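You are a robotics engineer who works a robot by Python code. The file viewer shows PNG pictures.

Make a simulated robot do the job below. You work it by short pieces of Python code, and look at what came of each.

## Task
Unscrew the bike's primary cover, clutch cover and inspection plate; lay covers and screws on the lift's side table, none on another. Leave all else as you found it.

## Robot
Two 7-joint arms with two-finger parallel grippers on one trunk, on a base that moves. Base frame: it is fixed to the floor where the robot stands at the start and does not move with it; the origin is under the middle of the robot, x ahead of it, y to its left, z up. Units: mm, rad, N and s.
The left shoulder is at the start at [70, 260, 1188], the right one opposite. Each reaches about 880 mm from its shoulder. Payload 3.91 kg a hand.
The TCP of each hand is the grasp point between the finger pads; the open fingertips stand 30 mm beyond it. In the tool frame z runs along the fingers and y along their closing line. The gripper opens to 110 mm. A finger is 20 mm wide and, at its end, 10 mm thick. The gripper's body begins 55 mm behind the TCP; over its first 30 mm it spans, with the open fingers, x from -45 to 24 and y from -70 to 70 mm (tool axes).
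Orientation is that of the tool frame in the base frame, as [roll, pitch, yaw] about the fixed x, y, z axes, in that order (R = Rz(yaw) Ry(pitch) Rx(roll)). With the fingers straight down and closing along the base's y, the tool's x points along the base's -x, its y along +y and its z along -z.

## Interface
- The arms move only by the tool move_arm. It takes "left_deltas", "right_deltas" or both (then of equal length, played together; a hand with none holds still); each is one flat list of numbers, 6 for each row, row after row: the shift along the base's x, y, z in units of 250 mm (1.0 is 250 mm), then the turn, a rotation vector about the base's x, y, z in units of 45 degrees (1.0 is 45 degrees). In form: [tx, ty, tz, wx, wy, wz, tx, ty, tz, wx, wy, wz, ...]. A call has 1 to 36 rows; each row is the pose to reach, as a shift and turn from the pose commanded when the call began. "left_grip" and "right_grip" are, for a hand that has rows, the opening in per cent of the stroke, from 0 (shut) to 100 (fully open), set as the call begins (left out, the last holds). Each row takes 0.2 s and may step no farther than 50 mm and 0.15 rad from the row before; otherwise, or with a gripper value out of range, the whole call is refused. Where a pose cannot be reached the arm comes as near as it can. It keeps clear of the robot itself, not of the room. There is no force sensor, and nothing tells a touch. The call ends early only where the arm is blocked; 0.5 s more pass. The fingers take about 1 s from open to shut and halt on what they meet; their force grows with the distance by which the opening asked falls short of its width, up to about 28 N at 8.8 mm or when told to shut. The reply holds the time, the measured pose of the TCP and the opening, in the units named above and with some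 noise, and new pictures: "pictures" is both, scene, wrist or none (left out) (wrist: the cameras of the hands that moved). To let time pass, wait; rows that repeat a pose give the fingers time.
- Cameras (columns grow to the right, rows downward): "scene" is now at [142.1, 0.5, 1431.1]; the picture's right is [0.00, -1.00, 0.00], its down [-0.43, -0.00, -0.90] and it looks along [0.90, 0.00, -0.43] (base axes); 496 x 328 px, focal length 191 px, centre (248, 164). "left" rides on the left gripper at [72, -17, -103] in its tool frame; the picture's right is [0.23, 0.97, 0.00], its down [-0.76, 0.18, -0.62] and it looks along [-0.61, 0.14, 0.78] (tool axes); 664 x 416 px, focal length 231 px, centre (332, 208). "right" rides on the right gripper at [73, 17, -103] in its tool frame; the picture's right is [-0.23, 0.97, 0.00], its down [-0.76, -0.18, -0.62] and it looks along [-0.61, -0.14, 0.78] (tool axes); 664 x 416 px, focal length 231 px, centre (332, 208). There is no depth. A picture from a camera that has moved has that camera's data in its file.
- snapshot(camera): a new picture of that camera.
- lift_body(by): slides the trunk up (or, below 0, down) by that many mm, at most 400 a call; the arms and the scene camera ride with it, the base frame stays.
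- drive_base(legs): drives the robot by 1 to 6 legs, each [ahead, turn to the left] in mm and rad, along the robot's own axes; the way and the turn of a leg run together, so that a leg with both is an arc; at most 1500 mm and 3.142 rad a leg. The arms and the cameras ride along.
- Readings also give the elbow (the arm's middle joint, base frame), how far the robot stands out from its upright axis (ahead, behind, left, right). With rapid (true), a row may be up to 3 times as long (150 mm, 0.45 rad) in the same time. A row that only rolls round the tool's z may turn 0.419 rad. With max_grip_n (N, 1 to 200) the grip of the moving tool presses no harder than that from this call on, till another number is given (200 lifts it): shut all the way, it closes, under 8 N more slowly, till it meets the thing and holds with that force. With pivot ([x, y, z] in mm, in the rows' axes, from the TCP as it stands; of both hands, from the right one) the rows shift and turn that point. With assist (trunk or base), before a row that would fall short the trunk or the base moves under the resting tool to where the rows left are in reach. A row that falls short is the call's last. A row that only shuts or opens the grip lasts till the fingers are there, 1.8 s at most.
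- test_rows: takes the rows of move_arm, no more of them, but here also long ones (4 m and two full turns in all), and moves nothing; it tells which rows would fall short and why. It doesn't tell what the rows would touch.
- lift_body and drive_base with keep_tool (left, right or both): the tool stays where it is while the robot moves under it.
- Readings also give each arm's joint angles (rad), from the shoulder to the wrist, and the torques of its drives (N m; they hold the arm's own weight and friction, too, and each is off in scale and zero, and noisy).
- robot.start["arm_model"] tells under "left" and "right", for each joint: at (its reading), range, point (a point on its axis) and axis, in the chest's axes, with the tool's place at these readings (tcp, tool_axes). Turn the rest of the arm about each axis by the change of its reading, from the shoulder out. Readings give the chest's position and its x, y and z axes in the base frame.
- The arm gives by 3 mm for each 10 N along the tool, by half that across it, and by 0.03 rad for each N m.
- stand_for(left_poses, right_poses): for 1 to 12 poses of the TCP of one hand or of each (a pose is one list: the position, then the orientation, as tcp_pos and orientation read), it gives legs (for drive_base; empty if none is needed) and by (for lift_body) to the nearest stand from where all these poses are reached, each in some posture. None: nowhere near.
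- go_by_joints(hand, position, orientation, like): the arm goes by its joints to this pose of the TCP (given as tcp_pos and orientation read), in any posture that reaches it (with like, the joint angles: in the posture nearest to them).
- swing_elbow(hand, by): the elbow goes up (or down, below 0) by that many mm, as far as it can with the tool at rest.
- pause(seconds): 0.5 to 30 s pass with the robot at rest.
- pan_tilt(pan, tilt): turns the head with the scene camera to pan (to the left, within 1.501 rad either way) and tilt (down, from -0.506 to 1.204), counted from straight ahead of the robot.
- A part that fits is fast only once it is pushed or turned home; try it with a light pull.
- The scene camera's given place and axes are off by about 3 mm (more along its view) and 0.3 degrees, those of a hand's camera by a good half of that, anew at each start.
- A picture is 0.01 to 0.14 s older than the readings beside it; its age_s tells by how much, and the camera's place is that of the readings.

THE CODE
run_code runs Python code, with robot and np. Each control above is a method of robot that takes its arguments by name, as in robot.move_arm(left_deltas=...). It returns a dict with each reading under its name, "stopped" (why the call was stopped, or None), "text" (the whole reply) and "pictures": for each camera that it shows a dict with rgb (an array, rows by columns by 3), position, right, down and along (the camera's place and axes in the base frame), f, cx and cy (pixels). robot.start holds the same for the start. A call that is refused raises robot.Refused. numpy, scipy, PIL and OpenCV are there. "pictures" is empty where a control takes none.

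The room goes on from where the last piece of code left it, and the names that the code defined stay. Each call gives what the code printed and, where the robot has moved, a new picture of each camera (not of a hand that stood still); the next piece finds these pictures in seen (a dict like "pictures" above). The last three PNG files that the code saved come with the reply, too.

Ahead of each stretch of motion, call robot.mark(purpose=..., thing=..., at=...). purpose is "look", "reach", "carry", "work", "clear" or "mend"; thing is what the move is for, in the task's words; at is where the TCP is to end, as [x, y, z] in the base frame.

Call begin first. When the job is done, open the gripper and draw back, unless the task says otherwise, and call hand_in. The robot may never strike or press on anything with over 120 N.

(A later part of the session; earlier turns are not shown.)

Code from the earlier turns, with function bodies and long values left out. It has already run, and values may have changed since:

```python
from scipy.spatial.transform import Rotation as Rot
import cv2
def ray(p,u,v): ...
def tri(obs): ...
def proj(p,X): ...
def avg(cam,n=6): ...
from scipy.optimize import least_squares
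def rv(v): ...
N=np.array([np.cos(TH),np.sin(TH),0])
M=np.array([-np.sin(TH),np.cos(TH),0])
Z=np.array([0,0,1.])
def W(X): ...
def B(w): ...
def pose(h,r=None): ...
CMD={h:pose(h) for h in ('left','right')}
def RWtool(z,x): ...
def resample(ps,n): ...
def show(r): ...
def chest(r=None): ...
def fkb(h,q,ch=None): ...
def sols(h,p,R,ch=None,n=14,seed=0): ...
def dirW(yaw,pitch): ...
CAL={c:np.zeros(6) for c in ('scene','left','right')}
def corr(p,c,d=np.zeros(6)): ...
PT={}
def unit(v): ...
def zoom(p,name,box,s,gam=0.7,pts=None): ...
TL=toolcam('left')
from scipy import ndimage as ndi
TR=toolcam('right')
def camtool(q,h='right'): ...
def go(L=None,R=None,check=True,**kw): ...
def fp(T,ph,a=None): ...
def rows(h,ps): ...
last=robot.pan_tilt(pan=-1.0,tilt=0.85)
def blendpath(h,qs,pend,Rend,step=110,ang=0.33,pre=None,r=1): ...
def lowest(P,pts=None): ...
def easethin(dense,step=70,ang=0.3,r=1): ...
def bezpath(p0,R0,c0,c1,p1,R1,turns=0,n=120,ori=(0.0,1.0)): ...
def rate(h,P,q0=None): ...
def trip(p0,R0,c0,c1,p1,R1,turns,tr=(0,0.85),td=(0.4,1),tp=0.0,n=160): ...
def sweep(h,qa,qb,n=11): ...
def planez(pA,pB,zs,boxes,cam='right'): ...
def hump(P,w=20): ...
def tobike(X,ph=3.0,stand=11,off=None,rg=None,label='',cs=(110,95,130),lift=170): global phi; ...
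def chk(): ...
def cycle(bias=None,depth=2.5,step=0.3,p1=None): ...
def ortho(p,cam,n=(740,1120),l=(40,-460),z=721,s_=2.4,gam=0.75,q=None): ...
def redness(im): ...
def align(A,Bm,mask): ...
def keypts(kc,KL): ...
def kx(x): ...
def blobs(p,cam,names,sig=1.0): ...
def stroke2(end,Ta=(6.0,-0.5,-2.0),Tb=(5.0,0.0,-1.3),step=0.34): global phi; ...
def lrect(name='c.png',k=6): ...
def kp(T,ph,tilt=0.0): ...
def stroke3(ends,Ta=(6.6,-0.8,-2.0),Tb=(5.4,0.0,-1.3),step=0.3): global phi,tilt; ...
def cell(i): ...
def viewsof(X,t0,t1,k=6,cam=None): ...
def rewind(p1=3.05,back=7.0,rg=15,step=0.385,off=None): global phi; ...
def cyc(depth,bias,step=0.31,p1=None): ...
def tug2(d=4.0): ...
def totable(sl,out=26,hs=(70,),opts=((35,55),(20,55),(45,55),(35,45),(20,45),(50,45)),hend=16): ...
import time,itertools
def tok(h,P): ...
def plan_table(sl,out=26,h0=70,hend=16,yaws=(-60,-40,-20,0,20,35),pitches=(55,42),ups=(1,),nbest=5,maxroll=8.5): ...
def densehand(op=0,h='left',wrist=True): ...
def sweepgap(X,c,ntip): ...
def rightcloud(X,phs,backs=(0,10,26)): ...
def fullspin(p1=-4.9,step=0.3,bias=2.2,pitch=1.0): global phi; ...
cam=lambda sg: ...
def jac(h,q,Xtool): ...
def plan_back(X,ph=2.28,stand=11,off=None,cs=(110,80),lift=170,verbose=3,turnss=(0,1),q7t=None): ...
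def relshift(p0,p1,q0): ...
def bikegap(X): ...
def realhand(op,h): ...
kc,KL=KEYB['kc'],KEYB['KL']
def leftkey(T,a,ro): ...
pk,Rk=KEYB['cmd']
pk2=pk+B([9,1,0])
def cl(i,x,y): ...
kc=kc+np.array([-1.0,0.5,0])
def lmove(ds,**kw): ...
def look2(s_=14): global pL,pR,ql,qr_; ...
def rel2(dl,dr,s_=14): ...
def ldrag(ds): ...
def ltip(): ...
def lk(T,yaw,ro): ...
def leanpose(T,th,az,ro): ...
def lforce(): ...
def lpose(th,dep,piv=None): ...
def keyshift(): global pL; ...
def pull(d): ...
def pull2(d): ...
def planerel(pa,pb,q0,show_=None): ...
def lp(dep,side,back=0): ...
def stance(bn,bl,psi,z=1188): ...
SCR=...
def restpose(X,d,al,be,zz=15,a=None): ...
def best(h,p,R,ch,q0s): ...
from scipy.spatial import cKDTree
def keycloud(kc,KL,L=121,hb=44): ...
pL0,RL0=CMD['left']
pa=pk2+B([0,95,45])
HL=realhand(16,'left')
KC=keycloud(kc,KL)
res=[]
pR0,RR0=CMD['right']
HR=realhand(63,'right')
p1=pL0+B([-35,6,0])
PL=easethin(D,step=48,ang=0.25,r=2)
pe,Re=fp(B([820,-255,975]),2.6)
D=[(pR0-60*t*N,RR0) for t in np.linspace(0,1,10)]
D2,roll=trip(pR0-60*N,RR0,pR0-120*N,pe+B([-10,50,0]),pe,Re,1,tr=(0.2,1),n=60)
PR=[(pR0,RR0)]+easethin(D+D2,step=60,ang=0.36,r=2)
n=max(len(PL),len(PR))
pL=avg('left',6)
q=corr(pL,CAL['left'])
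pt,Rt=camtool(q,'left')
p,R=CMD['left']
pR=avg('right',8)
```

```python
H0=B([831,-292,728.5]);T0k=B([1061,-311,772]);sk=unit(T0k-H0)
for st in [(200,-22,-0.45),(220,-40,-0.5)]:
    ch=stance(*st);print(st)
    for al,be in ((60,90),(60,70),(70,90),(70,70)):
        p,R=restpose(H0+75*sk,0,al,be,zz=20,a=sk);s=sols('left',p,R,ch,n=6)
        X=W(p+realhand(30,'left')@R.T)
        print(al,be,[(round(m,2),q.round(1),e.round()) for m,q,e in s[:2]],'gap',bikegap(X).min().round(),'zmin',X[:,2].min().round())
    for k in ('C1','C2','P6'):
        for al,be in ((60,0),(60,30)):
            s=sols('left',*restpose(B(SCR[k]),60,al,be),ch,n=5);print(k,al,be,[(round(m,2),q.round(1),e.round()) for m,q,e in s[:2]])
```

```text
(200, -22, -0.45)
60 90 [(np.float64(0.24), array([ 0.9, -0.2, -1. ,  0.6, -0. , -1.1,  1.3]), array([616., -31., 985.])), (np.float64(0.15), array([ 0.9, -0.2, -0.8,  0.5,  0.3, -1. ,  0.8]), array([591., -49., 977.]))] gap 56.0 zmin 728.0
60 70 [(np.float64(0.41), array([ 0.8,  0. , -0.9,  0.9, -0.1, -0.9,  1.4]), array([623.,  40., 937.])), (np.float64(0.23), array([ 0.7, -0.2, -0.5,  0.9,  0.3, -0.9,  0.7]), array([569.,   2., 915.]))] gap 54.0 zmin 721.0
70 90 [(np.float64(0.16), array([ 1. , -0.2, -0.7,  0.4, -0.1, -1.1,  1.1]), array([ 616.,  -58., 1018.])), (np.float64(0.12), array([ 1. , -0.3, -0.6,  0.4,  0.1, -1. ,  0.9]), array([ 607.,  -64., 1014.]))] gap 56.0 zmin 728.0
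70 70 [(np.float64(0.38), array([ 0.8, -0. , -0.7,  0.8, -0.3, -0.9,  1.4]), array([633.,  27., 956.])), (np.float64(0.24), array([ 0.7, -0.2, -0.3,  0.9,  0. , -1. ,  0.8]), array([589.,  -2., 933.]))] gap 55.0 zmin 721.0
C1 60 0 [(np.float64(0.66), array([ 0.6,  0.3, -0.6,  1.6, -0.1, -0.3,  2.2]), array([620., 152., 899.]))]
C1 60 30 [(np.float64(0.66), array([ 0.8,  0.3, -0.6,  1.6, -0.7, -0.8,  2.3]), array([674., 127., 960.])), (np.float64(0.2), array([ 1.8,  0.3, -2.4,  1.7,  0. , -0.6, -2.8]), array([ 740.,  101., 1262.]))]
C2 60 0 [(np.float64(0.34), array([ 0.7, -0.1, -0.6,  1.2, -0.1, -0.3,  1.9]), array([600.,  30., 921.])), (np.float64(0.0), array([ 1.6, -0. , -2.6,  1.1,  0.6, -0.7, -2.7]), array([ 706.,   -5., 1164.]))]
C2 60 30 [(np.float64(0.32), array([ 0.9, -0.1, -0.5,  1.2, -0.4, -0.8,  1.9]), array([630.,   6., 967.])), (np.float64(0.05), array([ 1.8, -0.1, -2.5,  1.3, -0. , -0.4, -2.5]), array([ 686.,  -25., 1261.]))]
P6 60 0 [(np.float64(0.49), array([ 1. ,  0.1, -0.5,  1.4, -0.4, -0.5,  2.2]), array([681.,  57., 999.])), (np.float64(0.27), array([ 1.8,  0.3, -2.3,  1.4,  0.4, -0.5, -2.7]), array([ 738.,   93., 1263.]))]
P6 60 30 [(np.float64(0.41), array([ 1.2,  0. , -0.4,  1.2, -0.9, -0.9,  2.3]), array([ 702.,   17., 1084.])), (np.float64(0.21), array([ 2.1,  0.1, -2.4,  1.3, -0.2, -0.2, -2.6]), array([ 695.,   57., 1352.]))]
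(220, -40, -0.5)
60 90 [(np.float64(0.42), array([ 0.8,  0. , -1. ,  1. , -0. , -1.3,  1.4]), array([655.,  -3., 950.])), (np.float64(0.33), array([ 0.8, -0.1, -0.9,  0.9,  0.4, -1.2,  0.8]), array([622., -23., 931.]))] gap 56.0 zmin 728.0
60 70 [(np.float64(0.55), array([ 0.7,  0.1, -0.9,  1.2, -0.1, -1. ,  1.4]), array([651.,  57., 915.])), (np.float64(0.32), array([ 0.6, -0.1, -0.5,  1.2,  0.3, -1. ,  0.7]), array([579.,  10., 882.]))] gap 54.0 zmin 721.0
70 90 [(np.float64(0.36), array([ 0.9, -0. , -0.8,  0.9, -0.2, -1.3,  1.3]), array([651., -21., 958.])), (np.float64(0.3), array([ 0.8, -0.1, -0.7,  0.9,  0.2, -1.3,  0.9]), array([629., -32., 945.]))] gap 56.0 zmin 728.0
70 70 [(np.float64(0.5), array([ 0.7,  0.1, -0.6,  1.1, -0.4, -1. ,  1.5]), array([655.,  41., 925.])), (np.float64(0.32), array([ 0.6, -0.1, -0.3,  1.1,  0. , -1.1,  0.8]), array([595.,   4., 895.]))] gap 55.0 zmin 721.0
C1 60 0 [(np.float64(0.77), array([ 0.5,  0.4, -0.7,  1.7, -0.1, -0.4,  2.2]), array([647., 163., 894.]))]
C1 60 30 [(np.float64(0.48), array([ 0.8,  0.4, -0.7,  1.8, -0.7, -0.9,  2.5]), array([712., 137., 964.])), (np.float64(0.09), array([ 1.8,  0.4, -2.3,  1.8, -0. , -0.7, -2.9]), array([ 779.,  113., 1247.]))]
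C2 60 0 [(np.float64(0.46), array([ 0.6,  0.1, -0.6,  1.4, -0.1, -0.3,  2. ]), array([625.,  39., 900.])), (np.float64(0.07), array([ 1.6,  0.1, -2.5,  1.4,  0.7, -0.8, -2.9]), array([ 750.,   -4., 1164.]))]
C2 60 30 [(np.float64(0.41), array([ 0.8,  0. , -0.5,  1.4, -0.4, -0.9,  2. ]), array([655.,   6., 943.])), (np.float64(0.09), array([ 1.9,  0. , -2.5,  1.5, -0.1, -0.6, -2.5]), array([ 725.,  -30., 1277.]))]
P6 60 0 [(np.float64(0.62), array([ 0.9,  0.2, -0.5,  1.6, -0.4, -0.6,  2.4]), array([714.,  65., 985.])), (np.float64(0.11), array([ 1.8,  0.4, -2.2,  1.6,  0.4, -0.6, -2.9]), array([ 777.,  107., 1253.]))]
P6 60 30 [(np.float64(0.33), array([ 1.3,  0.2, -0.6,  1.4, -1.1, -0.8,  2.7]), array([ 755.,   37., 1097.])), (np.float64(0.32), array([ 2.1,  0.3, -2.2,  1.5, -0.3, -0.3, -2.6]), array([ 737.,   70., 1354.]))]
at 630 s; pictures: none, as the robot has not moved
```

```python
pL0,RL0=CMD['left']
pp,Rp=restpose(H0+75*sk,0,60,90,zz=20,a=sk)
Q=rv(Z*0.51);pe=B([790,70,905]);Re=Q@Rp
res=[]
for turns in (0,1,-1):
    D,roll=trip(pL0,RL0,pL0+B([-60,10,80]),pe+B([-30,50,20]),pe,Re,turns,tr=(0.12,1),td=(0,1),n=80)
    if abs(roll)>4.5: continue
    P=easethin(D,step=60,ang=0.34,r=2);HL=realhand(33,'left')
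    print(turns,round(roll,2),tok('left',P),rate('left',P),[round(bikegap(W(p+HL@R.T)).min()) for p,R in P],min(W(p+HL@R.T)[:,2].min() for p,R in P));res.append(P)
```

```text
0 2.82 True {'n': 11, 'err': np.float64(0.0), 'marg': np.float64(0.08), 'travel': np.float64(2.7), 'maxstep': np.float64(0.34), 'q': array([ 1.84, -0.15, -2.24,  1.79, -1.34, -0.39, -2.33])} [36, 40, 49, 59, 69, 78, 85, 89, 91, 90, 89] 779.2516412267787
-1 -3.47 False {'n': 13, 'err': np.float64(51.4), 'marg': np.float64(0.0), 'travel': np.float64(5.4), 'maxstep': np.float64(0.56), 'q': array([ 1.2 ,  0.32, -1.34,  1.75, -1.47, -1.01,  3.  ])} [36, 38, 49, 64, 73, 75, 77, 82, 85, 88, 92, 91, 89] 779.1053229331467
at 630 s; pictures: scene
```

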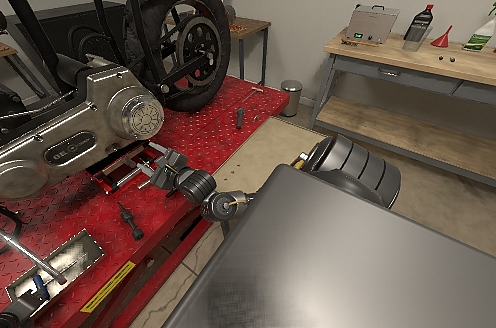

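```python
q0=np.array(last['left_joint angles'])
out=[]
for w,yaw,pit in itertools.product(((790,70,905),(800,60,880),(780,100,880)),(0,12,25),(35,48)):
    Re=RWtool(dirW(yaw,pit),[0,0,-1.0]);pe=B(w)
    for tr,td in (((0.12,1),(0,1)),):
        D,roll=trip(pL0,RL0,pL0+B([-60,10,80]),pe+B([-30,50,20]),pe,Re,0,tr=tr,td=td,n=60)
        if roll>0: D,roll=trip(pL0,RL0,pL0+B([-60,10,80]),pe+B([-30,50,20]),pe,Re,-1,tr=tr,td=td,n=60)
        P=easethin(D,step=60,ang=0.34,r=2);ok=tok('left',P)
        if ok: a=rate('left',P);print(w,yaw,pit,round(roll,2),a);out.append(P)
```

```text
(790, 70, 905) 12 35 -3.27 {'n': 13, 'err': np.float64(30.8), 'marg': np.float64(0.0), 'travel': np.float64(7.0), 'maxstep': np.float64(1.12), 'q': array([ 0.6 ,  0.12, -0.71,  1.96, -1.06, -1.88,  1.88])}
(800, 60, 880) 0 35 -3.12 {'n': 12, 'err': np.float64(8.4), 'marg': np.float64(0.0), 'travel': np.float64(5.0), 'maxstep': np.float64(0.59), 'q': array([ 1.2 ,  0.28, -1.53,  1.88, -1.47, -1.32,  3.  ])}
(800, 60, 880) 12 35 -3.27 {'n': 13, 'err': np.float64(24.0), 'marg': np.float64(0.0), 'travel': np.float64(6.9), 'maxstep': np.float64(1.05), 'q': array([ 0.67,  0.15, -0.85,  1.86, -1.08, -1.82,  2.06])}
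(780, 100, 880) 12 35 -3.27 {'n': 13, 'err': np.float64(24.9), 'marg': np.float64(0.0), 'travel': np.float64(7.0), 'maxstep': np.float64(1.2), 'q': array([ 0.61,  0.27, -0.84,  2.01, -0.94, -1.8 ,  1.92])}
at 630 s; pictures: scene
```

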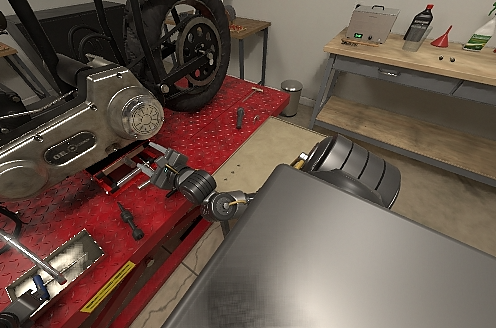

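```python
pe=B([775,165,895]);Re=RL0@rv(Z*-0.9)
D,roll=trip(pL0,RL0,pL0+B([-35,5,45]),pe+B([0,10,-20]),pe,Re,0,tr=(0.15,1),td=(0,1),n=60)
P=easethin(D,step=50,ang=0.3,r=2);print(roll,tok('left',P),rate('left',P),[round(bikegap(W(p+HL@R.T)).min()) for p,R in P])
robot.mark(purpose='reach',thing='5 mm key',at=[float(x) for x in pp])
go(L=P,rapid=True)
def drive(legs,**kw):
    global last
    c0,C0=chest();last=robot.drive_base(legs=legs,**kw);print(last['stopped'],[x for x in last['text'].split('\n') if 'robot x' in x or 'chest pos' in x])
    c1,C1=chest();Q=C1@C0.T
    for h in CMD:
        if kw.get('keep_tool') in (h,'both'): CMD[h]=pose(h)
        else: CMD[h]=(c1+Q@(CMD[h][0]-c0),Q@CMD[h][1])
    show(last)
drive([[-15,-0.51]])
last=robot.pan_tilt(pan=0.05,tilt=0.72);print(W(chest()[0]))
```

```text
-0.9 True {'n': 6, 'err': np.float64(0.0), 'marg': np.float64(0.38), 'travel': np.float64(1.6), 'maxstep': np.float64(0.41), 'q': array([ 1.54,  0.62, -1.84,  2.14, -1.06, -0.84,  0.63])} [36, 38, 57, 78, 89, 92]
t=631.7 stopped=None
 left W=[775.2 167.  895.2] err=[0.2 2.  0.2] rot=[-0.    -0.002  0.004] grip=32.8 q=[ 1.51  0.63 -1.8   2.14 -1.08 -0.85  0.62]
 right W=[ 789.3 -255.4  974.1] err=[-0.7 -0.4 -0.9] rot=[-0.017 -0.002 -0.001] grip=62.9 q=[ 0.23  0.48 -0.79  2.22  0.92 -0.67  2.56]
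None ['robot x, y, heading: [218.7, 21.6, -0.317]', 'chest position: [219.9, 23.7, 1189.9]']
t=633.9 stopped=None
 left W=[ 784.3 -115.7  895.9] err=[2.8 1.6 1.7] rot=[-0.001 -0.001  0.003] grip=32.8 q=[ 1.51  0.62 -1.8   2.14 -1.09 -0.85  0.62]
 right W=[ 591.8 -491.2  974.5] err=[2.2 0.1 0.5] rot=[-0.015  0.007 -0.002] grip=62.9 q=[ 0.23  0.48 -0.79  2.22  0.92 -0.67  2.56]
[ 220.69   -16.494 1189.9  ]
at 636 s; pictures: scene, right, left
```

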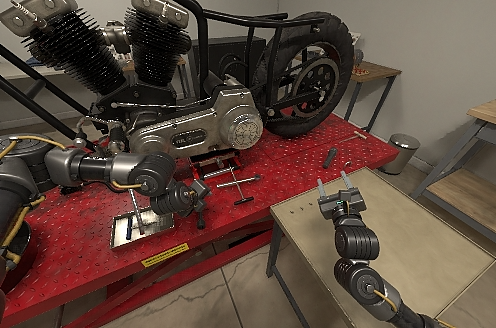

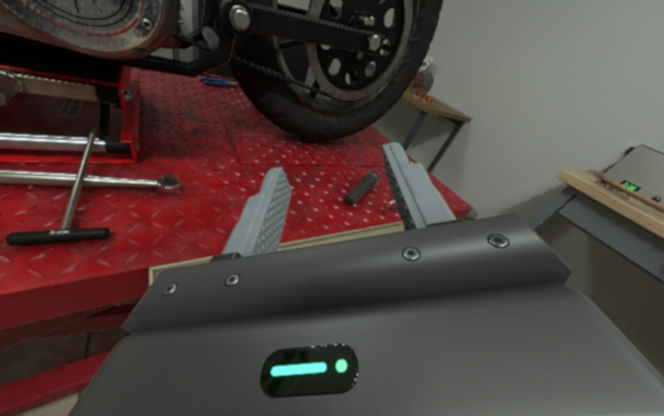

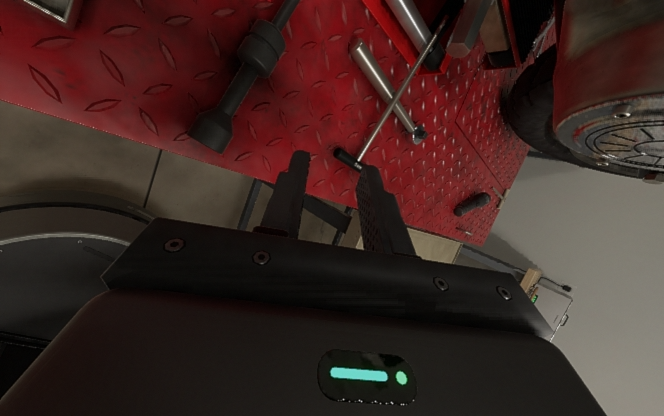

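```python
pL=avg('left',8);pR=avg('right',8);pS=avg('scene',8)
qL=corr(pL,CAL['left']);qR=corr(pR,CAL['right'])
pts=[H0,T0k,B([837,-249,728]),B([825,-335,728]),PT['C1'],PT['C2']]
zoom(pL,'a.png',(320,0,480,190),5,pts=[proj(qL,x) for x in pts])
zoom(pR,'b.png',(0,110,200,260),5,pts=[proj(qR,x) for x in pts])
zoom(pS,'c.png',(190,100,290,215),8,pts=[proj(corr(pS,CAL['scene']),x) for x in pts])
```

```text
at 636 s; pictures: a.png, b.png, c.png
```

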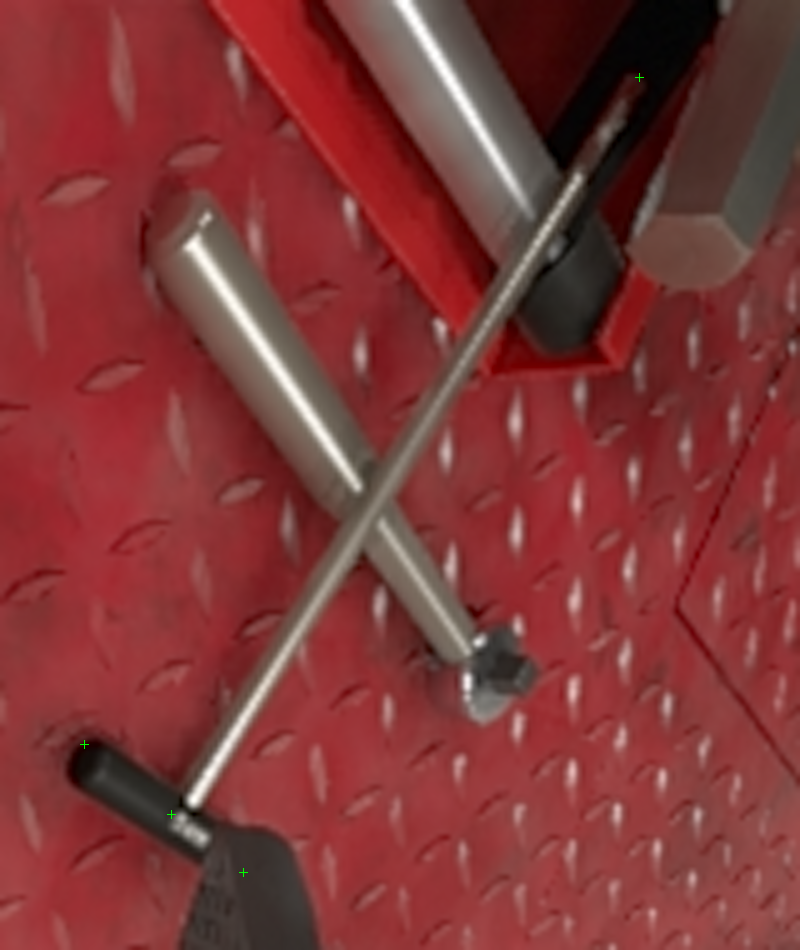

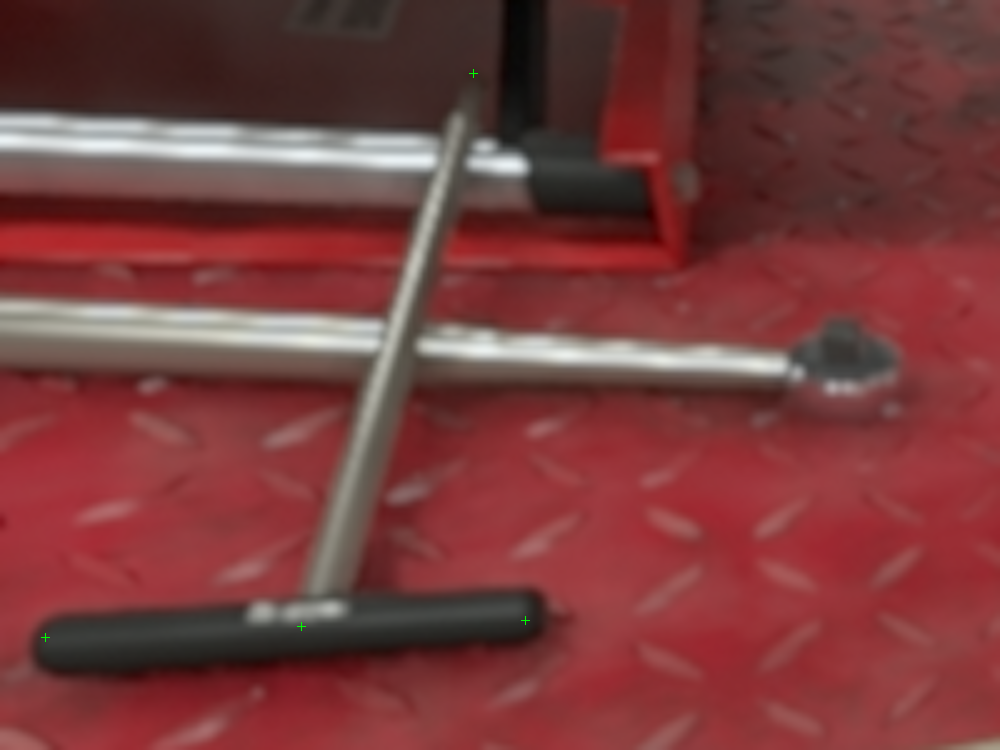

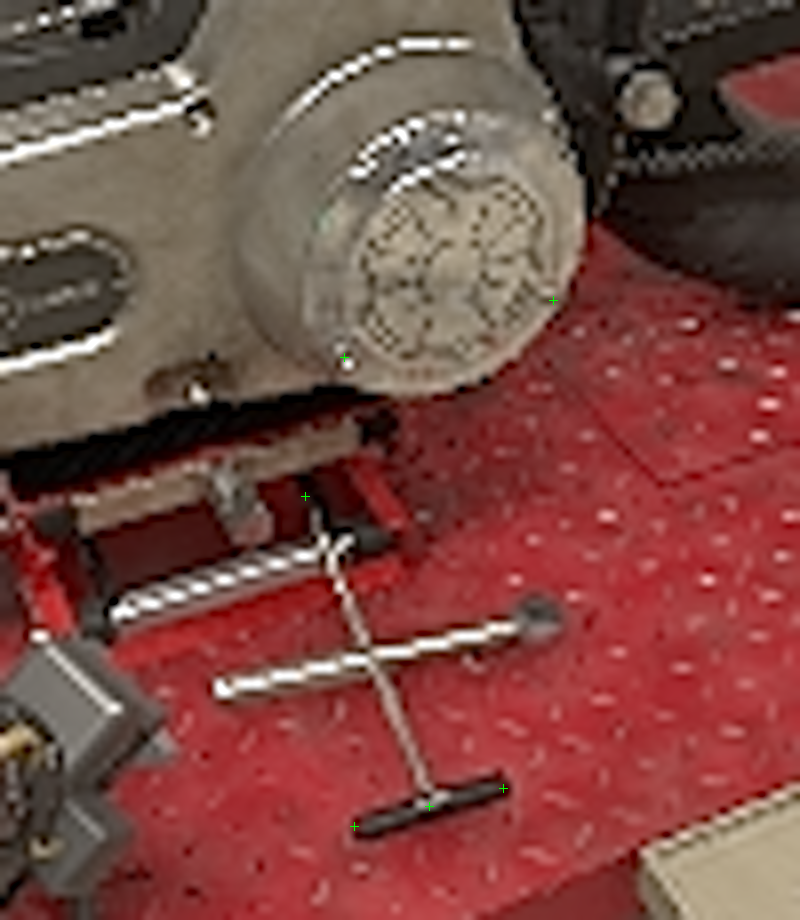

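```python
J,e=tri([(qL,320+193/5,803/5),(qR,325/5,110+598/5)]);print(W(J),e)
Hx,e=tri([(qL,320+580/5,178/5),(qR,460/5,110+118/5)]);print(W(Hx),e)
Tp,e=tri([(qL,320+635/5,82/5),(qR,472/5,110+80/5)]);print(W(Tp),e)
E1,e=tri([(qL,320+85/5,762/5),(qR,42/5,110+645/5)]);print(W(E1),e)
Rm,e=tri([(qL,320+366/5,503/5),(qR,400/5,110+345/5)]);print('crossing',W(Rm),e)
sk=unit(Hx-J);H0=J-7*sk;print(W(sk),np.linalg.norm(Tp-H0),np.linalg.norm(Hx-H0),W(H0))
print('ratchet',[W(tri([(qL,320+a/5,b/5),(qR,c/5,110+d/5)])[0]).round() for a,b,c,d in ((490,680,845,370),)])
pp,Rp=restpose(H0+70*sk,0,62,90,zz=19,a=sk);X=W(pp+realhand(30,'left')@Rp.T);print('zmin',X[:,2].min())
ppre=pp-55*Rp[:,2]+15*Z
pL0,RL0=CMD['left']=pose('left')
for tr,td in (((0,1),(0,1)),((0,0.8),(0.2,1)),((0.2,1),(0,0.7))):
    D,roll=trip(pL0,RL0,pL0+B([10,-50,10]),ppre-40*Rp[:,2],ppre,Rp,0,tr=tr,td=td,n=60);P=easethin(D,step=50,ang=0.3,r=2);print(round(roll,2),tok('left',P),rate('left',P))
s=sols('left',ppre,Rp,n=8);print([(round(m,2),q.round(1),e.round()) for m,q,e in s[:4]])
```

```text
[ 836.819 -296.208  731.874] [array([ 0.2, -0.1]), array([-0.1,  0.2])]
[1033.211 -309.487  768.21 ] [array([ 0.4, -0.2]), array([-0. ,  0.3])]
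[1059.2   -310.658  771.021] [array([-0.5,  0.3]), array([ 0. , -0.4])]
[ 832.433 -250.123  729.917] [array([-0.,  0.]), array([ 0., -0.])]
crossing [ 934.956 -301.674  744.693] [array([-1.1,  0.5]), array([ 0.4, -1.1])]
[ 0.981 -0.066  0.182] 233.26153296727045 207.16591323639582 [ 829.951 -295.744  730.604]
ratchet [array([ 927., -413.,  736.])]
zmin 728.1768113467019
-2.58 True {'n': 11, 'err': np.float64(0.0), 'marg': np.float64(0.09), 'travel': np.float64(2.7), 'maxstep': np.float64(0.33), 'q': array([ 1.24, -0.08, -1.45,  0.84, -1.18, -0.98,  2.7 ])}
-2.58 True {'n': 12, 'err': np.float64(0.0), 'marg': np.float64(0.1), 'travel': np.float64(3.0), 'maxstep': np.float64(0.27), 'q': array([ 1.25, -0.08, -1.47,  0.84, -1.18, -0.96,  2.71])}
-2.58 True {'n': 12, 'err': np.float64(0.0), 'marg': np.float64(0.0), 'travel': np.float64(2.8), 'maxstep': np.float64(0.33), 'q': array([ 1.27, -0.08, -1.52,  0.83, -1.18, -0.92,  2.75])}
[(np.float64(0.38), array([ 0.9, -0. , -0.9,  1.1, -0.1, -1.5,  1.4]), array([651.,   7., 955.])), (np.float64(0.36), array([ 0.8, -0. , -1. ,  1.1,  0.2, -1.5,  1.1]), array([641.,   3., 948.])), (np.float64(0.19), array([ 0.8, -0.2, -0.9,  1. ,  0.9, -1.3,  0.3]), array([596., -42., 946.])), (np.float64(0.0), array([ 1.5, -0.2, -2.3,  0.9, -1.1, -0.3, -3. ]), array([ 669.,  -93., 1151.]))]
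at 636 s; pictures: scene
```

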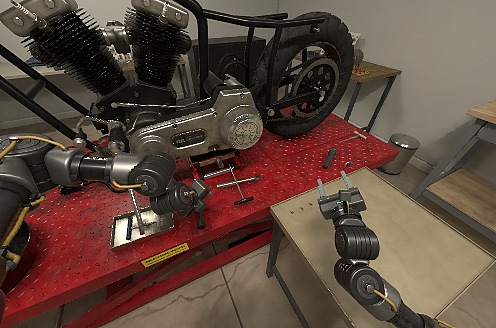

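```python
q0=np.array(last['left_joint angles']);q1=s[0][1];HL=realhand(33,'left')
for t in np.linspace(0,1,11):
    p,R,Pj=fkb('left',q0*(1-t)+q1*t);X=W(p+HL@R.T);print(W(p).round(),W(R[:,2]).round(2),bikegap(X).min().round(),X[:,2].min().round(),W(Pj[3]).round())
print(W(ppre),W(pp))
```

```text
[ 782. -115.  894.] [ 0.49 -0.43 -0.76] 139.0 853.0 [ 785.  196. 1163.]
[ 790. -169.  904.] [ 0.52 -0.5  -0.69] 134.0 863.0 [ 783.  172. 1143.]
[ 798. -217.  916.] [ 0.55 -0.55 -0.63] 98.0 876.0 [ 779.  149. 1122.]
[ 808. -256.  926.] [ 0.6  -0.57 -0.57] 72.0 886.0 [ 772.  127. 1100.]
[ 820. -287.  934.] [ 0.64 -0.56 -0.52] 54.0 894.0 [ 762.  106. 1078.]
[ 833. -309.  936.] [ 0.69 -0.52 -0.5 ] 40.0 898.0 [ 750.   86. 1055.]
[ 847. -322.  931.] [ 0.73 -0.46 -0.51] 28.0 895.0 [ 734.   68. 1033.]
[ 858. -326.  916.] [ 0.75 -0.37 -0.55] 17.0 882.0 [ 717.   51. 1012.]
[ 864. -323.  892.] [ 0.75 -0.27 -0.61] 38.0 860.0 [697.  35. 992.]
[ 864. -313.  858.] [ 0.7  -0.15 -0.69] 56.0 827.0 [675.  20. 973.]
[ 853. -298.  816.] [ 0.62 -0.03 -0.78] 73.0 786.0 [651.   7. 955.]
[ 852.659 -298.083  816.252] [ 886.828 -299.796  758.187]
at 636 s; pictures: none, as the robot has not moved
```

```python
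ppre=B([805,-294,835]);s=sols('left',ppre,Rp,n=8);print([(round(m,2),q.round(1),e.round()) for m,q,e in s[:3]]);q1=s[0][1]
g=[]
for t in np.linspace(0,1,11):
    p,R,Pj=fkb('left',q0*(1-t)+q1*t);X=W(p+HL@R.T);g.append((bikegap(X).min().round(),X[:,2].min().round()))
print(g)
def eul(R): return [float(x) for x in Rot.from_matrix(R).as_euler('xyz')]
def byjoints(h,p,R,like):
    global last
    last=robot.go_by_joints(hand=h,position=[float(x) for x in p],orientation=eul(R),like=[float(x) for x in like]);CMD[h]=(p,R);print(last['stopped']);show(last)
if min(a for a,b in g)>45:
    byjoints('left',ppre,Rp,q1)
    pL=avg('left',8);qL=corr(pL,CAL['left']);zoom(pL,'a.png',(200,0,460,260),4,pts=[proj(qL,x) for x in (J,H0+70*sk,Hx,E1)])
```

```text
[(np.float64(0.35), array([ 0.8, -0. , -1. ,  1.3,  0.1, -1.7,  1.3]), array([643.,  17., 940.])), (np.float64(0.35), array([ 0.8, -0. , -1. ,  1.3, -0.1, -1.7,  1.4]), array([643.,  17., 941.])), (np.float64(0.35), array([ 0.8, -0.1, -1.2,  1.2,  0.8, -1.7,  0.7]), array([633.,  -2., 945.]))]
[(np.float64(139.0), np.float64(853.0)), (np.float64(139.0), np.float64(862.0)), (np.float64(110.0), np.float64(875.0)), (np.float64(91.0), np.float64(886.0)), (np.float64(80.0), np.float64(895.0)), (np.float64(71.0), np.float64(900.0)), (np.float64(63.0), np.float64(898.0)), (np.float64(55.0), np.float64(888.0)), (np.float64(61.0), np.float64(869.0)), (np.float64(93.0), np.float64(841.0)), (np.float64(113.0), np.float64(805.0))]
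None
t=637.9 stopped=None
 left W=[ 804.5 -293.3  835.2] err=[-0.5  0.7  0.2] rot=[ 0.003 -0.007  0.003] grip=32.8 q=[ 0.81 -0.   -1.03  1.33  0.08 -1.66  1.26]
 right W=[ 592.1 -490.8  974.5] err=[2.4 0.4 0.5] rot=[-0.015  0.007 -0.002] grip=62.9 q=[ 0.23  0.48 -0.79  2.22  0.92 -0.67  2.56]
at 638 s; pictures: scene, left, a.png
```

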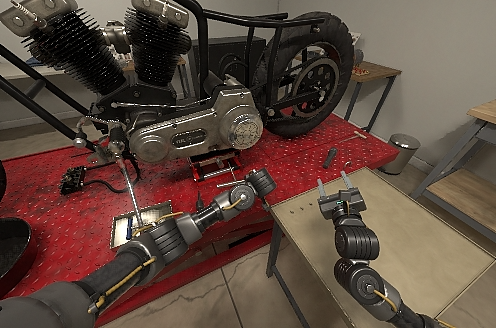

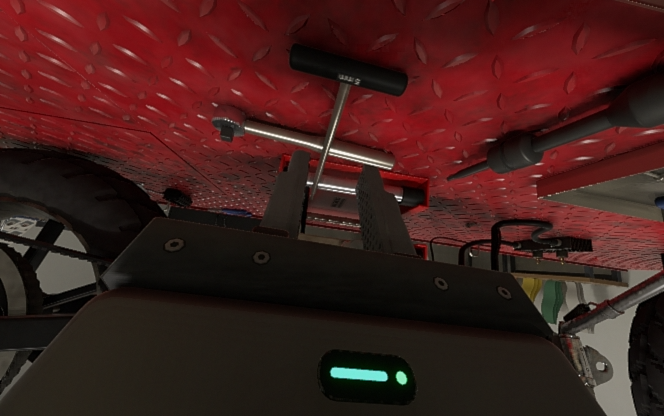

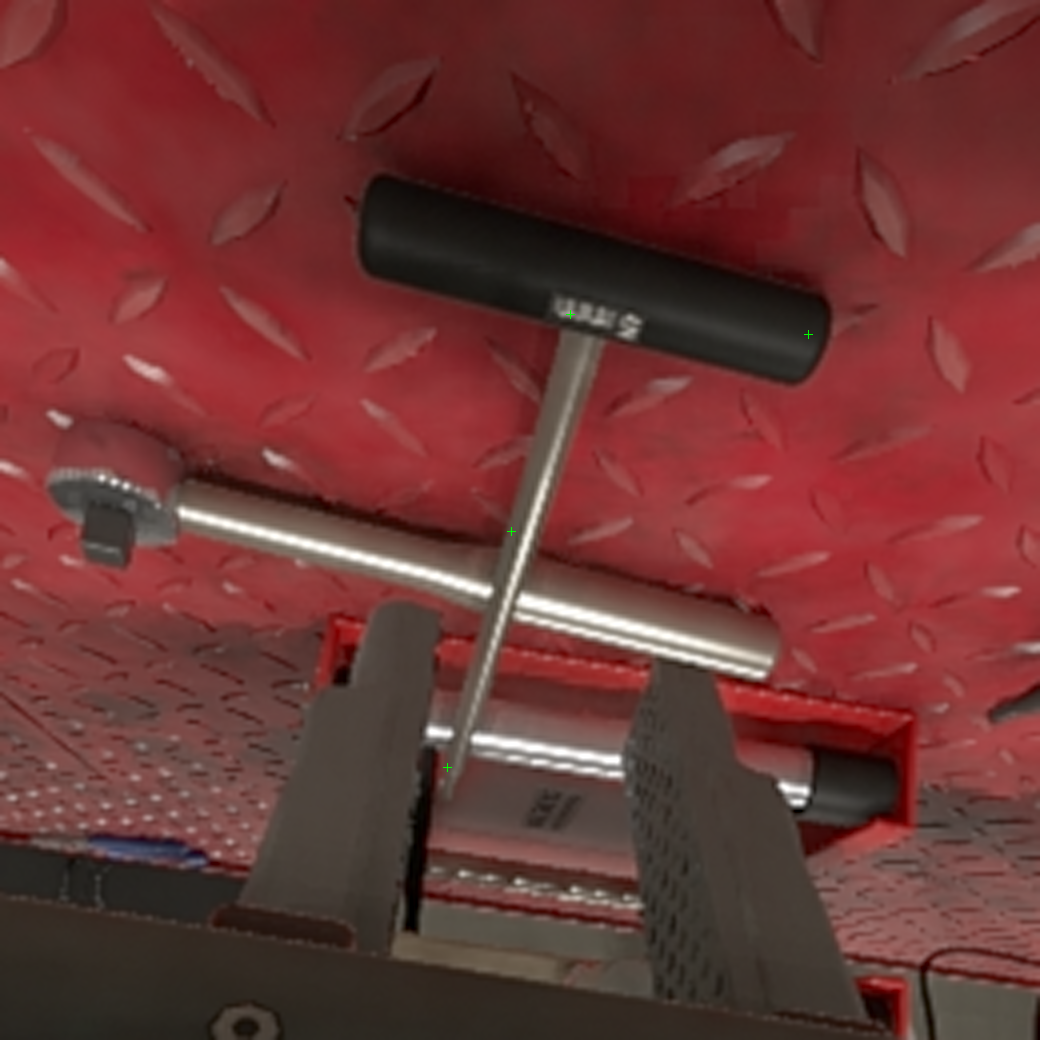

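```python
H0=H0+2.5*M;pp,Rp=restpose(H0+68*sk,0,62,90,zz=19,a=sk)
p0,R0=CMD['left'];D,_=trip(p0,R0,p0+B([30,0,-10]),pp-35*Rp[:,2],pp,Rp,0,n=50)
P=easethin(D,step=30,ang=0.1,r=2);print(rate('left',P),[round(W(p+HL@R.T)[:,2].min()) for p,R in P])
go(L=P,lg=24)
pL=avg('left',6);qL=corr(pL,CAL['left']);pR=avg('right',6)
zoom(pL,'a.png',(200,0,460,260),4,pts=[proj(qL,H0+d*sk) for d in (10,68,207)])
zoom(pR,'b.png',(0,110,200,260),5)
```

```text
{'n': 6, 'err': np.float64(0.0), 'marg': np.float64(0.34), 'travel': np.float64(0.7), 'maxstep': np.float64(0.13), 'q': array([ 0.86, -0.08, -0.95,  0.82,  0.05, -1.25,  1.23])} [801, 791, 771, 750, 735, 728]
t=639.5 stopped=None
 left W=[ 884.4 -296.5  758.1] err=[-0.5  0.6  0.3] rot=[-0.001  0.     0.002] grip=26.9 q=[ 0.85 -0.08 -0.95  0.84  0.06 -1.25  1.22]
 right W=[ 592.  -490.8  974.6] err=[2.3 0.4 0.6] rot=[-0.015  0.007 -0.002] grip=62.9 q=[ 0.23  0.48 -0.79  2.22  0.92 -0.67  2.56]
at 640 s; pictures: scene, left, a.png, b.png
```

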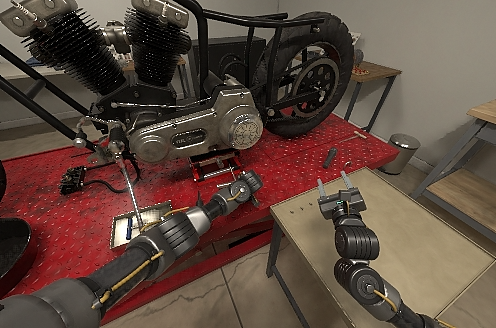

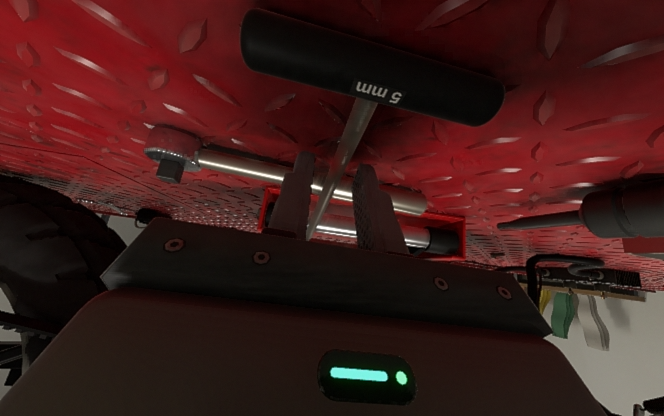

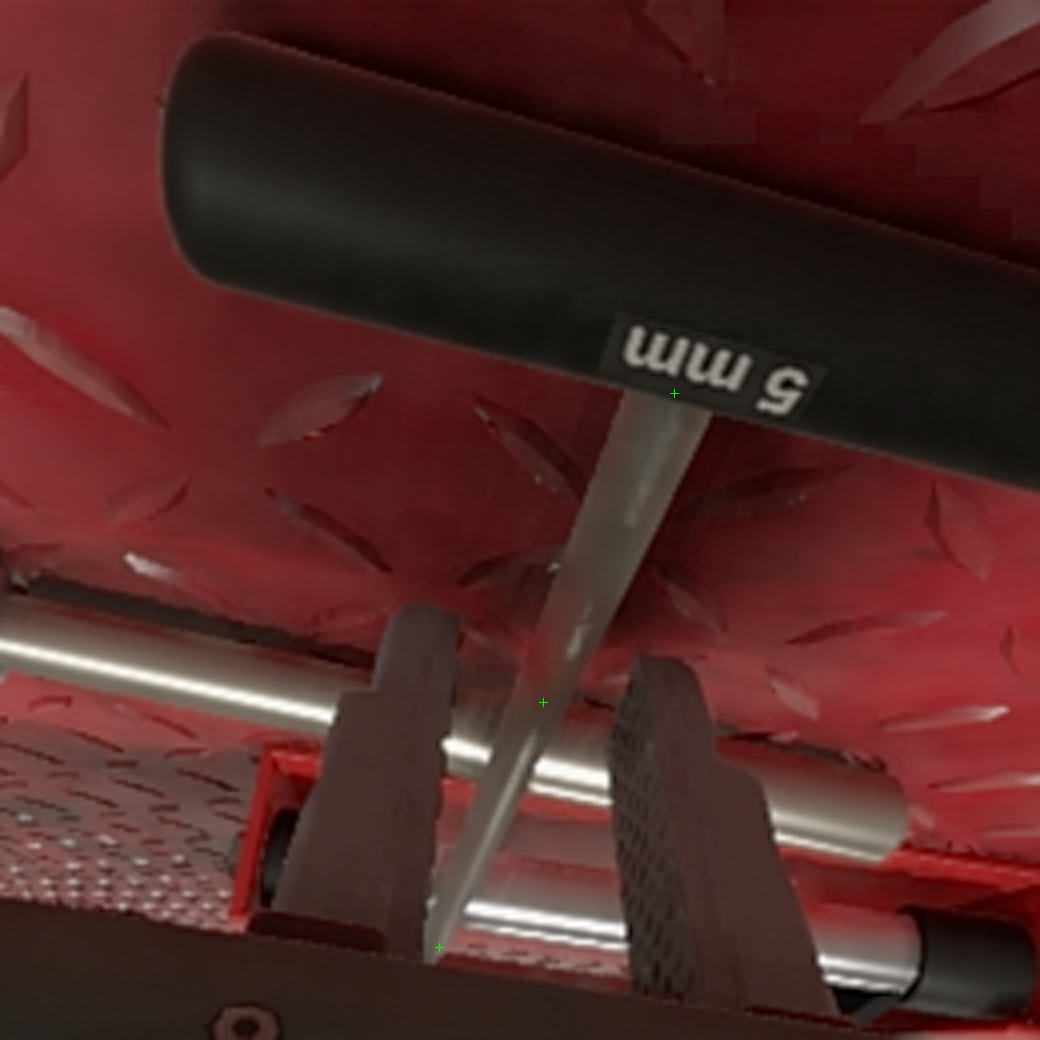

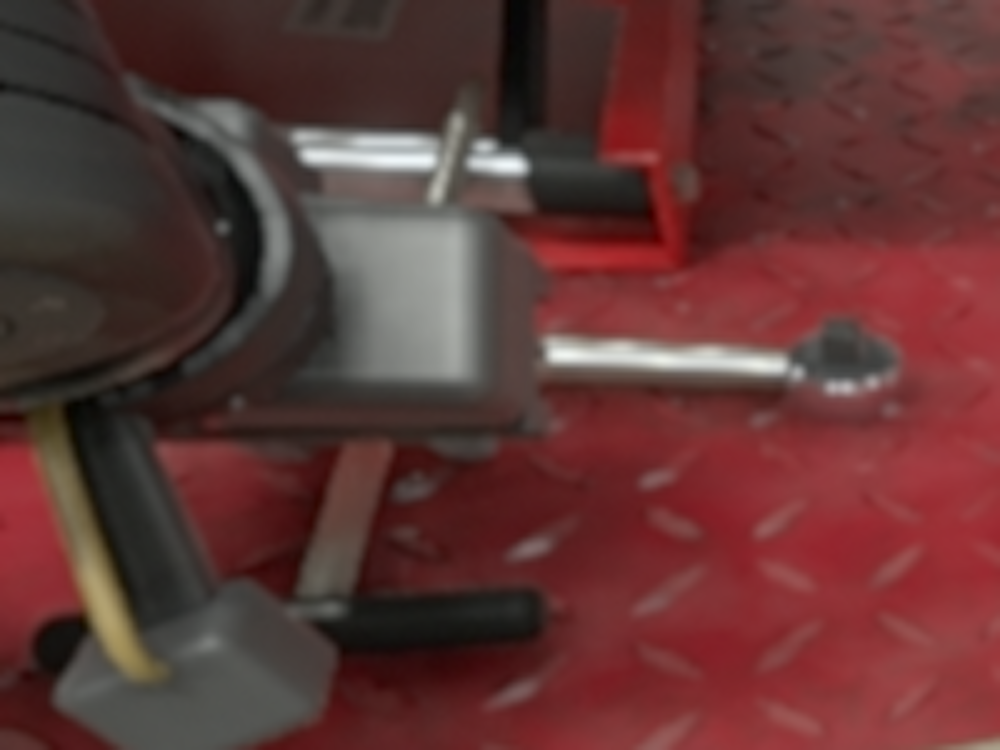

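```python
BK=dict(pp=pp,Rp=Rp,H0=H0.copy(),sk=sk.copy(),q=last['left_joint angles'],chest=chest())
go(L=[CMD['left']],lg=0)
KLEN=233.0
X1=PT['C1']
res=[]
for be in (60,45,30):
    ph_,Rh=restpose(X1-45*N,KLEN-68,62,be,zz=19)
    D=[(pp+B(d),Rp) for d in np.linspace([0,0,0],[-6,0,14],6)]
    p1=D[-1][0]
    D2,roll=trip(p1,Rp,p1+B([-120,0,10]),ph_+B([-10,0,-120]),ph_,Rh,0,tr=(0.3,1),td=(0.3,1),n=80)
    P=easethin(D+D2,step=50,ang=0.2,r=2);res.append(P)
    tipL=Rp.T@(H0+KLEN*sk-pp)
    print(be,round(roll,2),tok('left',P),rate('left',P),[W(p+R@tipL).round() for p,R in P])
    s=sols('right',*fp(X1-45*N-(KLEN-21)*N,np.radians(be)),n=5);print([(round(m,2),q.round(1),e.round()) for m,q,e in s[:2]])
```

```text
t=640.3 stopped=None
 left W=[ 885.2 -295.5  757.4] err=[ 0.3  1.7 -0.4] rot=[-0.001  0.     0.003] grip=7.7 q=[ 0.85 -0.08 -0.95  0.83  0.06 -1.25  1.22]
 right W=[ 592.1 -490.9  974.5] err=[2.4 0.3 0.5] rot=[-0.015  0.007 -0.002] grip=62.9 q=[ 0.23  0.48 -0.79  2.22  0.92 -0.67  2.56]
60 -0.35 True {'n': 9, 'err': np.float64(0.0), 'marg': np.float64(0.13), 'travel': np.float64(1.6), 'maxstep': np.float64(0.21), 'q': array([ 0.71, -0.05, -0.81,  1.97,  0.29, -1.92,  1.23])} [array([1052., -309.,  787.]), array([1021., -308.,  792.]), array([ 976., -307.,  807.]), array([ 937., -299.,  832.]), array([ 906., -295.,  862.]), array([ 886., -296.,  897.]), array([ 877., -297.,  935.]), array([ 875., -295.,  962.]), array([ 876., -293.,  976.])]
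[(np.float64(0.27), array([ 0.4,  0.4, -1.1,  2.2,  0.7, -0.7,  1.2]), array([ 223., -455.,  861.])), (np.float64(0.27), array([ 0.3,  0.3, -0.9,  2.2,  0.5, -0.7,  1.2]), array([ 204., -419.,  840.]))]
45 -0.51 True {'n': 10, 'err': np.float64(0.0), 'marg': np.float64(0.3), 'travel': np.float64(1.8), 'maxstep': np.float64(0.21), 'q': array([ 0.55, -0.03, -0.74,  2.08,  0.34, -1.67,  1.21])} [array([1053., -309.,  786.]), array([1024., -308.,  791.]), array([ 982., -307.,  804.]), array([ 944., -299.,  826.]), array([ 915., -292.,  854.]), array([ 896., -292.,  880.]), array([ 884., -295.,  907.]), array([ 876., -297.,  941.]), array([ 875., -295.,  964.]), array([ 876., -293.,  976.])]
[(np.float64(0.27), array([ 0.4,  0.4, -1.1,  2.2,  0.7, -0.7,  0.9]), array([ 224., -457.,  862.])), (np.float64(0.27), array([ 0.3,  0.3, -0.9,  2.2,  0.5, -0.7,  0.9]), array([ 204., -421.,  841.]))]
30 -0.67 True {'n': 11, 'err': np.float64(0.0), 'marg': np.float64(0.23), 'travel': np.float64(2.8), 'maxstep': np.float64(0.34), 'q': array([ 0.27, -0.27, -0.3 ,  2.13, -0.3 , -1.36,  1.38])} [array([1053., -309.,  787.]), array([1023., -308.,  791.]), array([ 981., -306.,  804.]), array([ 943., -295.,  827.]), array([ 917., -287.,  852.]), array([ 901., -287.,  873.]), array([ 890., -289.,  894.]), array([ 882., -292.,  917.]), array([ 876., -295.,  944.]), array([ 875., -295.,  966.]), array([ 876., -293.,  976.])]
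[(np.float64(0.27), array([ 0.4,  0.4, -1.1,  2.2,  0.7, -0.7,  0.6]), array([ 225., -458.,  863.])), (np.float64(0.27), array([ 0.3,  0.3, -1. ,  2.2,  0.5, -0.7,  0.6]), array([ 205., -423.,  842.]))]
at 640 s; pictures: scene, left
```

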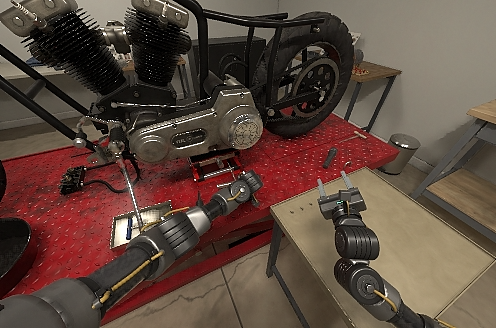

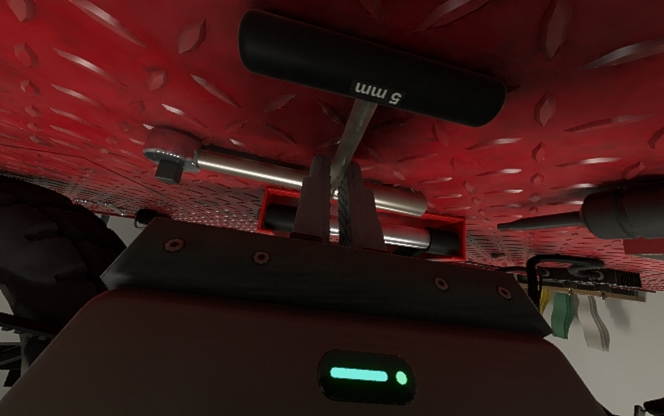

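```python
pL=avg('left',8);img=np.asarray(pL['rgb'],np.float32)
def tcam(p,h): 
    q=dict({'left':TL,'right':TR}[h]);q['rgb']=p['rgb'];q['f'],q['cx'],q['cy']=p['f'],p['cx'],p['cy'];return q
qT=tcam(pL,'left');print({k:np.round(v,3) for k,v in qT.items() if k!='rgb'})
red=img[...,0]-img[...,1];m=(ndi.gaussian_filter(red,0.7)<6);m[:,:232]=0;m[:,512:]=0;m[135:]=0
m=ndi.binary_opening(m,iterations=14);lab,n=ndi.label(m);m0=lab==lab[65,370]
m=(ndi.gaussian_filter(red,0.7)<6)&ndi.binary_dilation(m0,iterations=6)
cs=cv2.findContours(m.astype(np.uint8),cv2.RETR_EXTERNAL,cv2.CHAIN_APPROX_NONE)[0];c=max(cs,key=len)[:,0,:]+0.5
c=c[~((c[:,0]>340)&(c[:,0]<410)&(c[:,1]>85))]
hc=Rp.T@(H0-pp);sd=Rp.T@sk;print(hc,sd)
def barsdf(X,c0,ax,hl,r,fil):
    d=X-c0;a=d@ax;rr=np.linalg.norm(d-a[...,None]*ax,axis=-1);u=np.stack([np.abs(a)-(hl-fil),rr-(r-fil)],-1)
    return np.linalg.norm(np.maximum(u,0),axis=-1)+np.minimum(u.max(-1),0)-fil
D=np.array([ray(qT,*x)[1] for x in c]);o=qT['position'];ts=np.linspace(60,140,161)
def f(x):
    c0=x[:3];ax=unit([x[3],1,x[4]]);return np.r_[barsdf(o+ts[None,:,None]*D[:,None,:],c0,ax,*x[5:8]).min(1)+0.2,(c0-hc)/[1.5,1,1.5]*1.0,(ax@sd)*100]
S=least_squares(f,np.r_[hc,0,0,48,10,4],loss='soft_l1',f_scale=0.3);print(S.x.round(2),np.std(S.fun[:-4]))
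zoom(pL,'a.png',(220,0,520,260),3.5,pts=c[::8])
# shaft width for scale
for v in (108,120,135,150):
    print(v,np.round(red[v,325:385:2]).astype(int))
```

```text
{'position': array([  70.799,  -16.92 , -103.418]), 'right': array([ 0.223,  0.975, -0.   ]), 'down': array([-0.764,  0.175, -0.621]), 'along': array([-0.606,  0.139,  0.784]), 'f': np.float64(231.4), 'cx': np.float64(332.0), 'cy': np.float64(208.0)}
[ 60.04   -0.    -12.924] [-0.883 -0.     0.469]
[ 60.52   0.46 -13.94   0.02  -0.04  43.91   7.32   4.3 ] 0.2218577634089096
108 [34 31 27 23 24 26 26 26 27 26 25 24 23 21 18 15 12  9  6  4  4  5  7 11 14 15 16 18 17 17]
120 [36 36 35 31 25 24 24 20 17 16 16 17 18 16 12  9  6  4  5  6  9 12 14 19 20 22 22 24 24 22]
135 [36 36 35 35 34 32 31 31 26 17 14 12  9  6  5  5  8 10 12 17 22 22 22 23 26 29 30 31 33 35]
150 [36 33 30 27 24 22 18 15 12  9  7  6  6  6  8 15 26 28 30 32 34 34 36 37 36 36 42 47 51 54]
at 640 s; pictures: a.png
```

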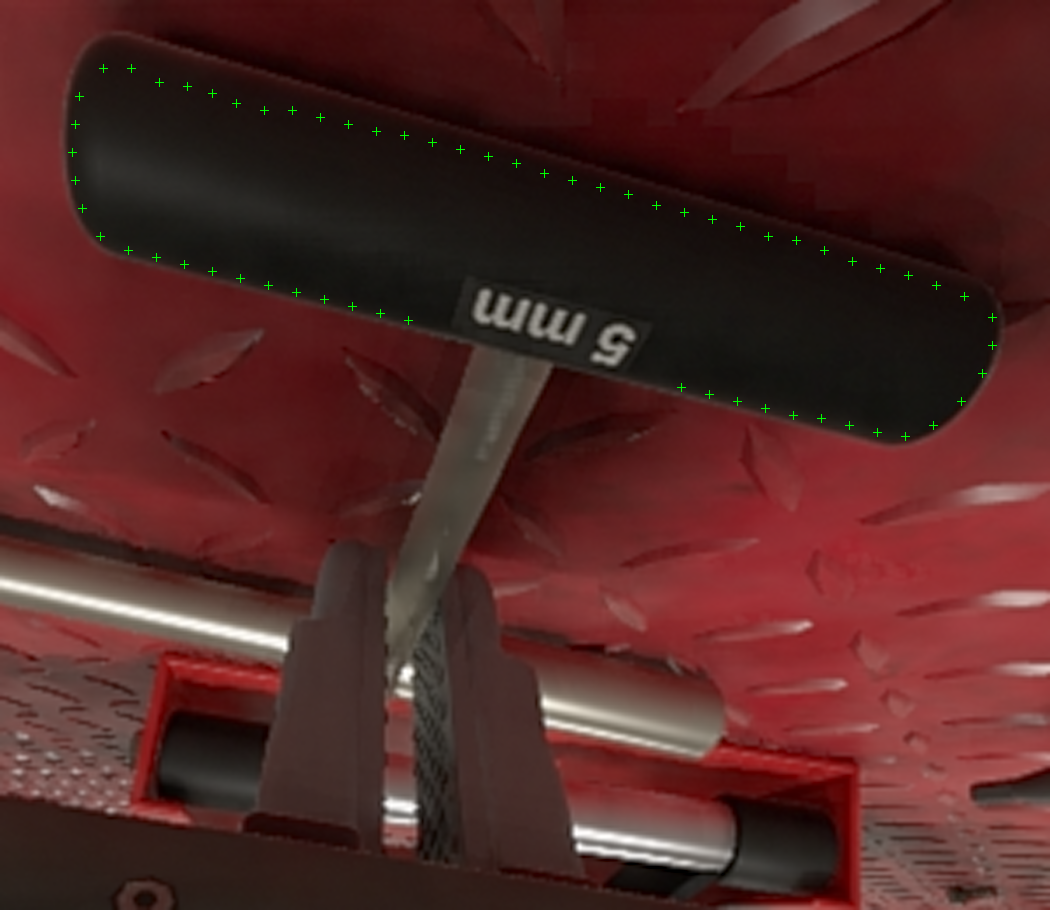

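```python
hcL=np.array([61.5,0.4,-13.6]);sdL=unit([-0.883,0,0.469])
def keyL():
    return np.array([hcL+s_*np.array([0,1,0.]) for s_ in np.linspace(-45,45,7)]+[hcL+d*sdL for d in np.linspace(10,KLEN,14)])
def gap2(A,Bc,PA,PB):
    n=max(len(PA),len(PB));return [round(cKDTree(a[0]+A@a[1].T).query(b[0]+Bc@b[1].T)[0].min()) for a,b in zip(resample(PA,n),resample(PB,n))]
be=45;ph_,Rh=restpose(X1-32*N,KLEN-68,62,be,zz=19)
D=[(pp+B(d),Rp) for d in np.linspace([0,0,0],[-4,0,14],6)];p1=D[-1][0]
D2,roll=trip(p1,Rp,p1+B([-125,-5,10]),ph_+B([-25,0,-120]),ph_,Rh,0,tr=(0.3,1),td=(0.3,1),n=80)
PL=[(pp+3*Z,Rp)]+easethin(D+D2,step=45,ang=0.14,r=2);print(rate('left',PL),[round(bikegap(W(p+keyL()@R.T)).min()) for p,R in PL])
Hc=ph_+Rh@hcL;print(W(Hc))
phg=np.pi/2+np.radians(be);pg,Rg=fp(Hc+(30-12)*N,phg)
print('grasp gap',gap2(realhand(8,'left'),realhand(110,'right'),[(ph_,Rh)],[(pg,Rg)]))
pR0,RR0=CMD['right']=pose('right');ppg=pg-48*N
D,roll=trip(pR0,RR0,pR0+B([-20,40,0]),ppg+B([-10,-60,0]),ppg,Rg,0,tr=(0,1),td=(0,0.9),n=50);PR=easethin(D,step=45,ang=0.14,r=2)
PR=[(pR0,RR0)]*(len(PL)-len(PR)+2)+PR
print(roll,tok('right',PR),rate('right',PR),gap2(np.vstack([realhand(8,'left'),keyL()]),realhand(110,'right'),PL,PR))
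```

```text
{'n': 12, 'err': np.float64(0.0), 'marg': np.float64(0.3), 'travel': np.float64(1.9), 'maxstep': np.float64(0.19), 'q': array([ 0.53, -0.07, -0.67,  2.05,  0.32, -1.65,  1.14])} [-81, -77, -48, -5, 33, 59, 63, 48, 37, 32, 30, 27]
[ 654.655 -292.317  975.789]
grasp gap [30]
-0.22721662693273767 True {'n': 14, 'err': np.float64(0.0), 'marg': np.float64(0.15), 'travel': np.float64(0.8), 'maxstep': np.float64(0.12), 'q': array([ 0.22,  0.42, -1.05,  2.36,  0.65, -0.65,  2.38])} [138, 135, 117, 96, 88, 101, 104, 101, 81, 50, 49, 40, 32, 32]
at 640 s; pictures: scene
```

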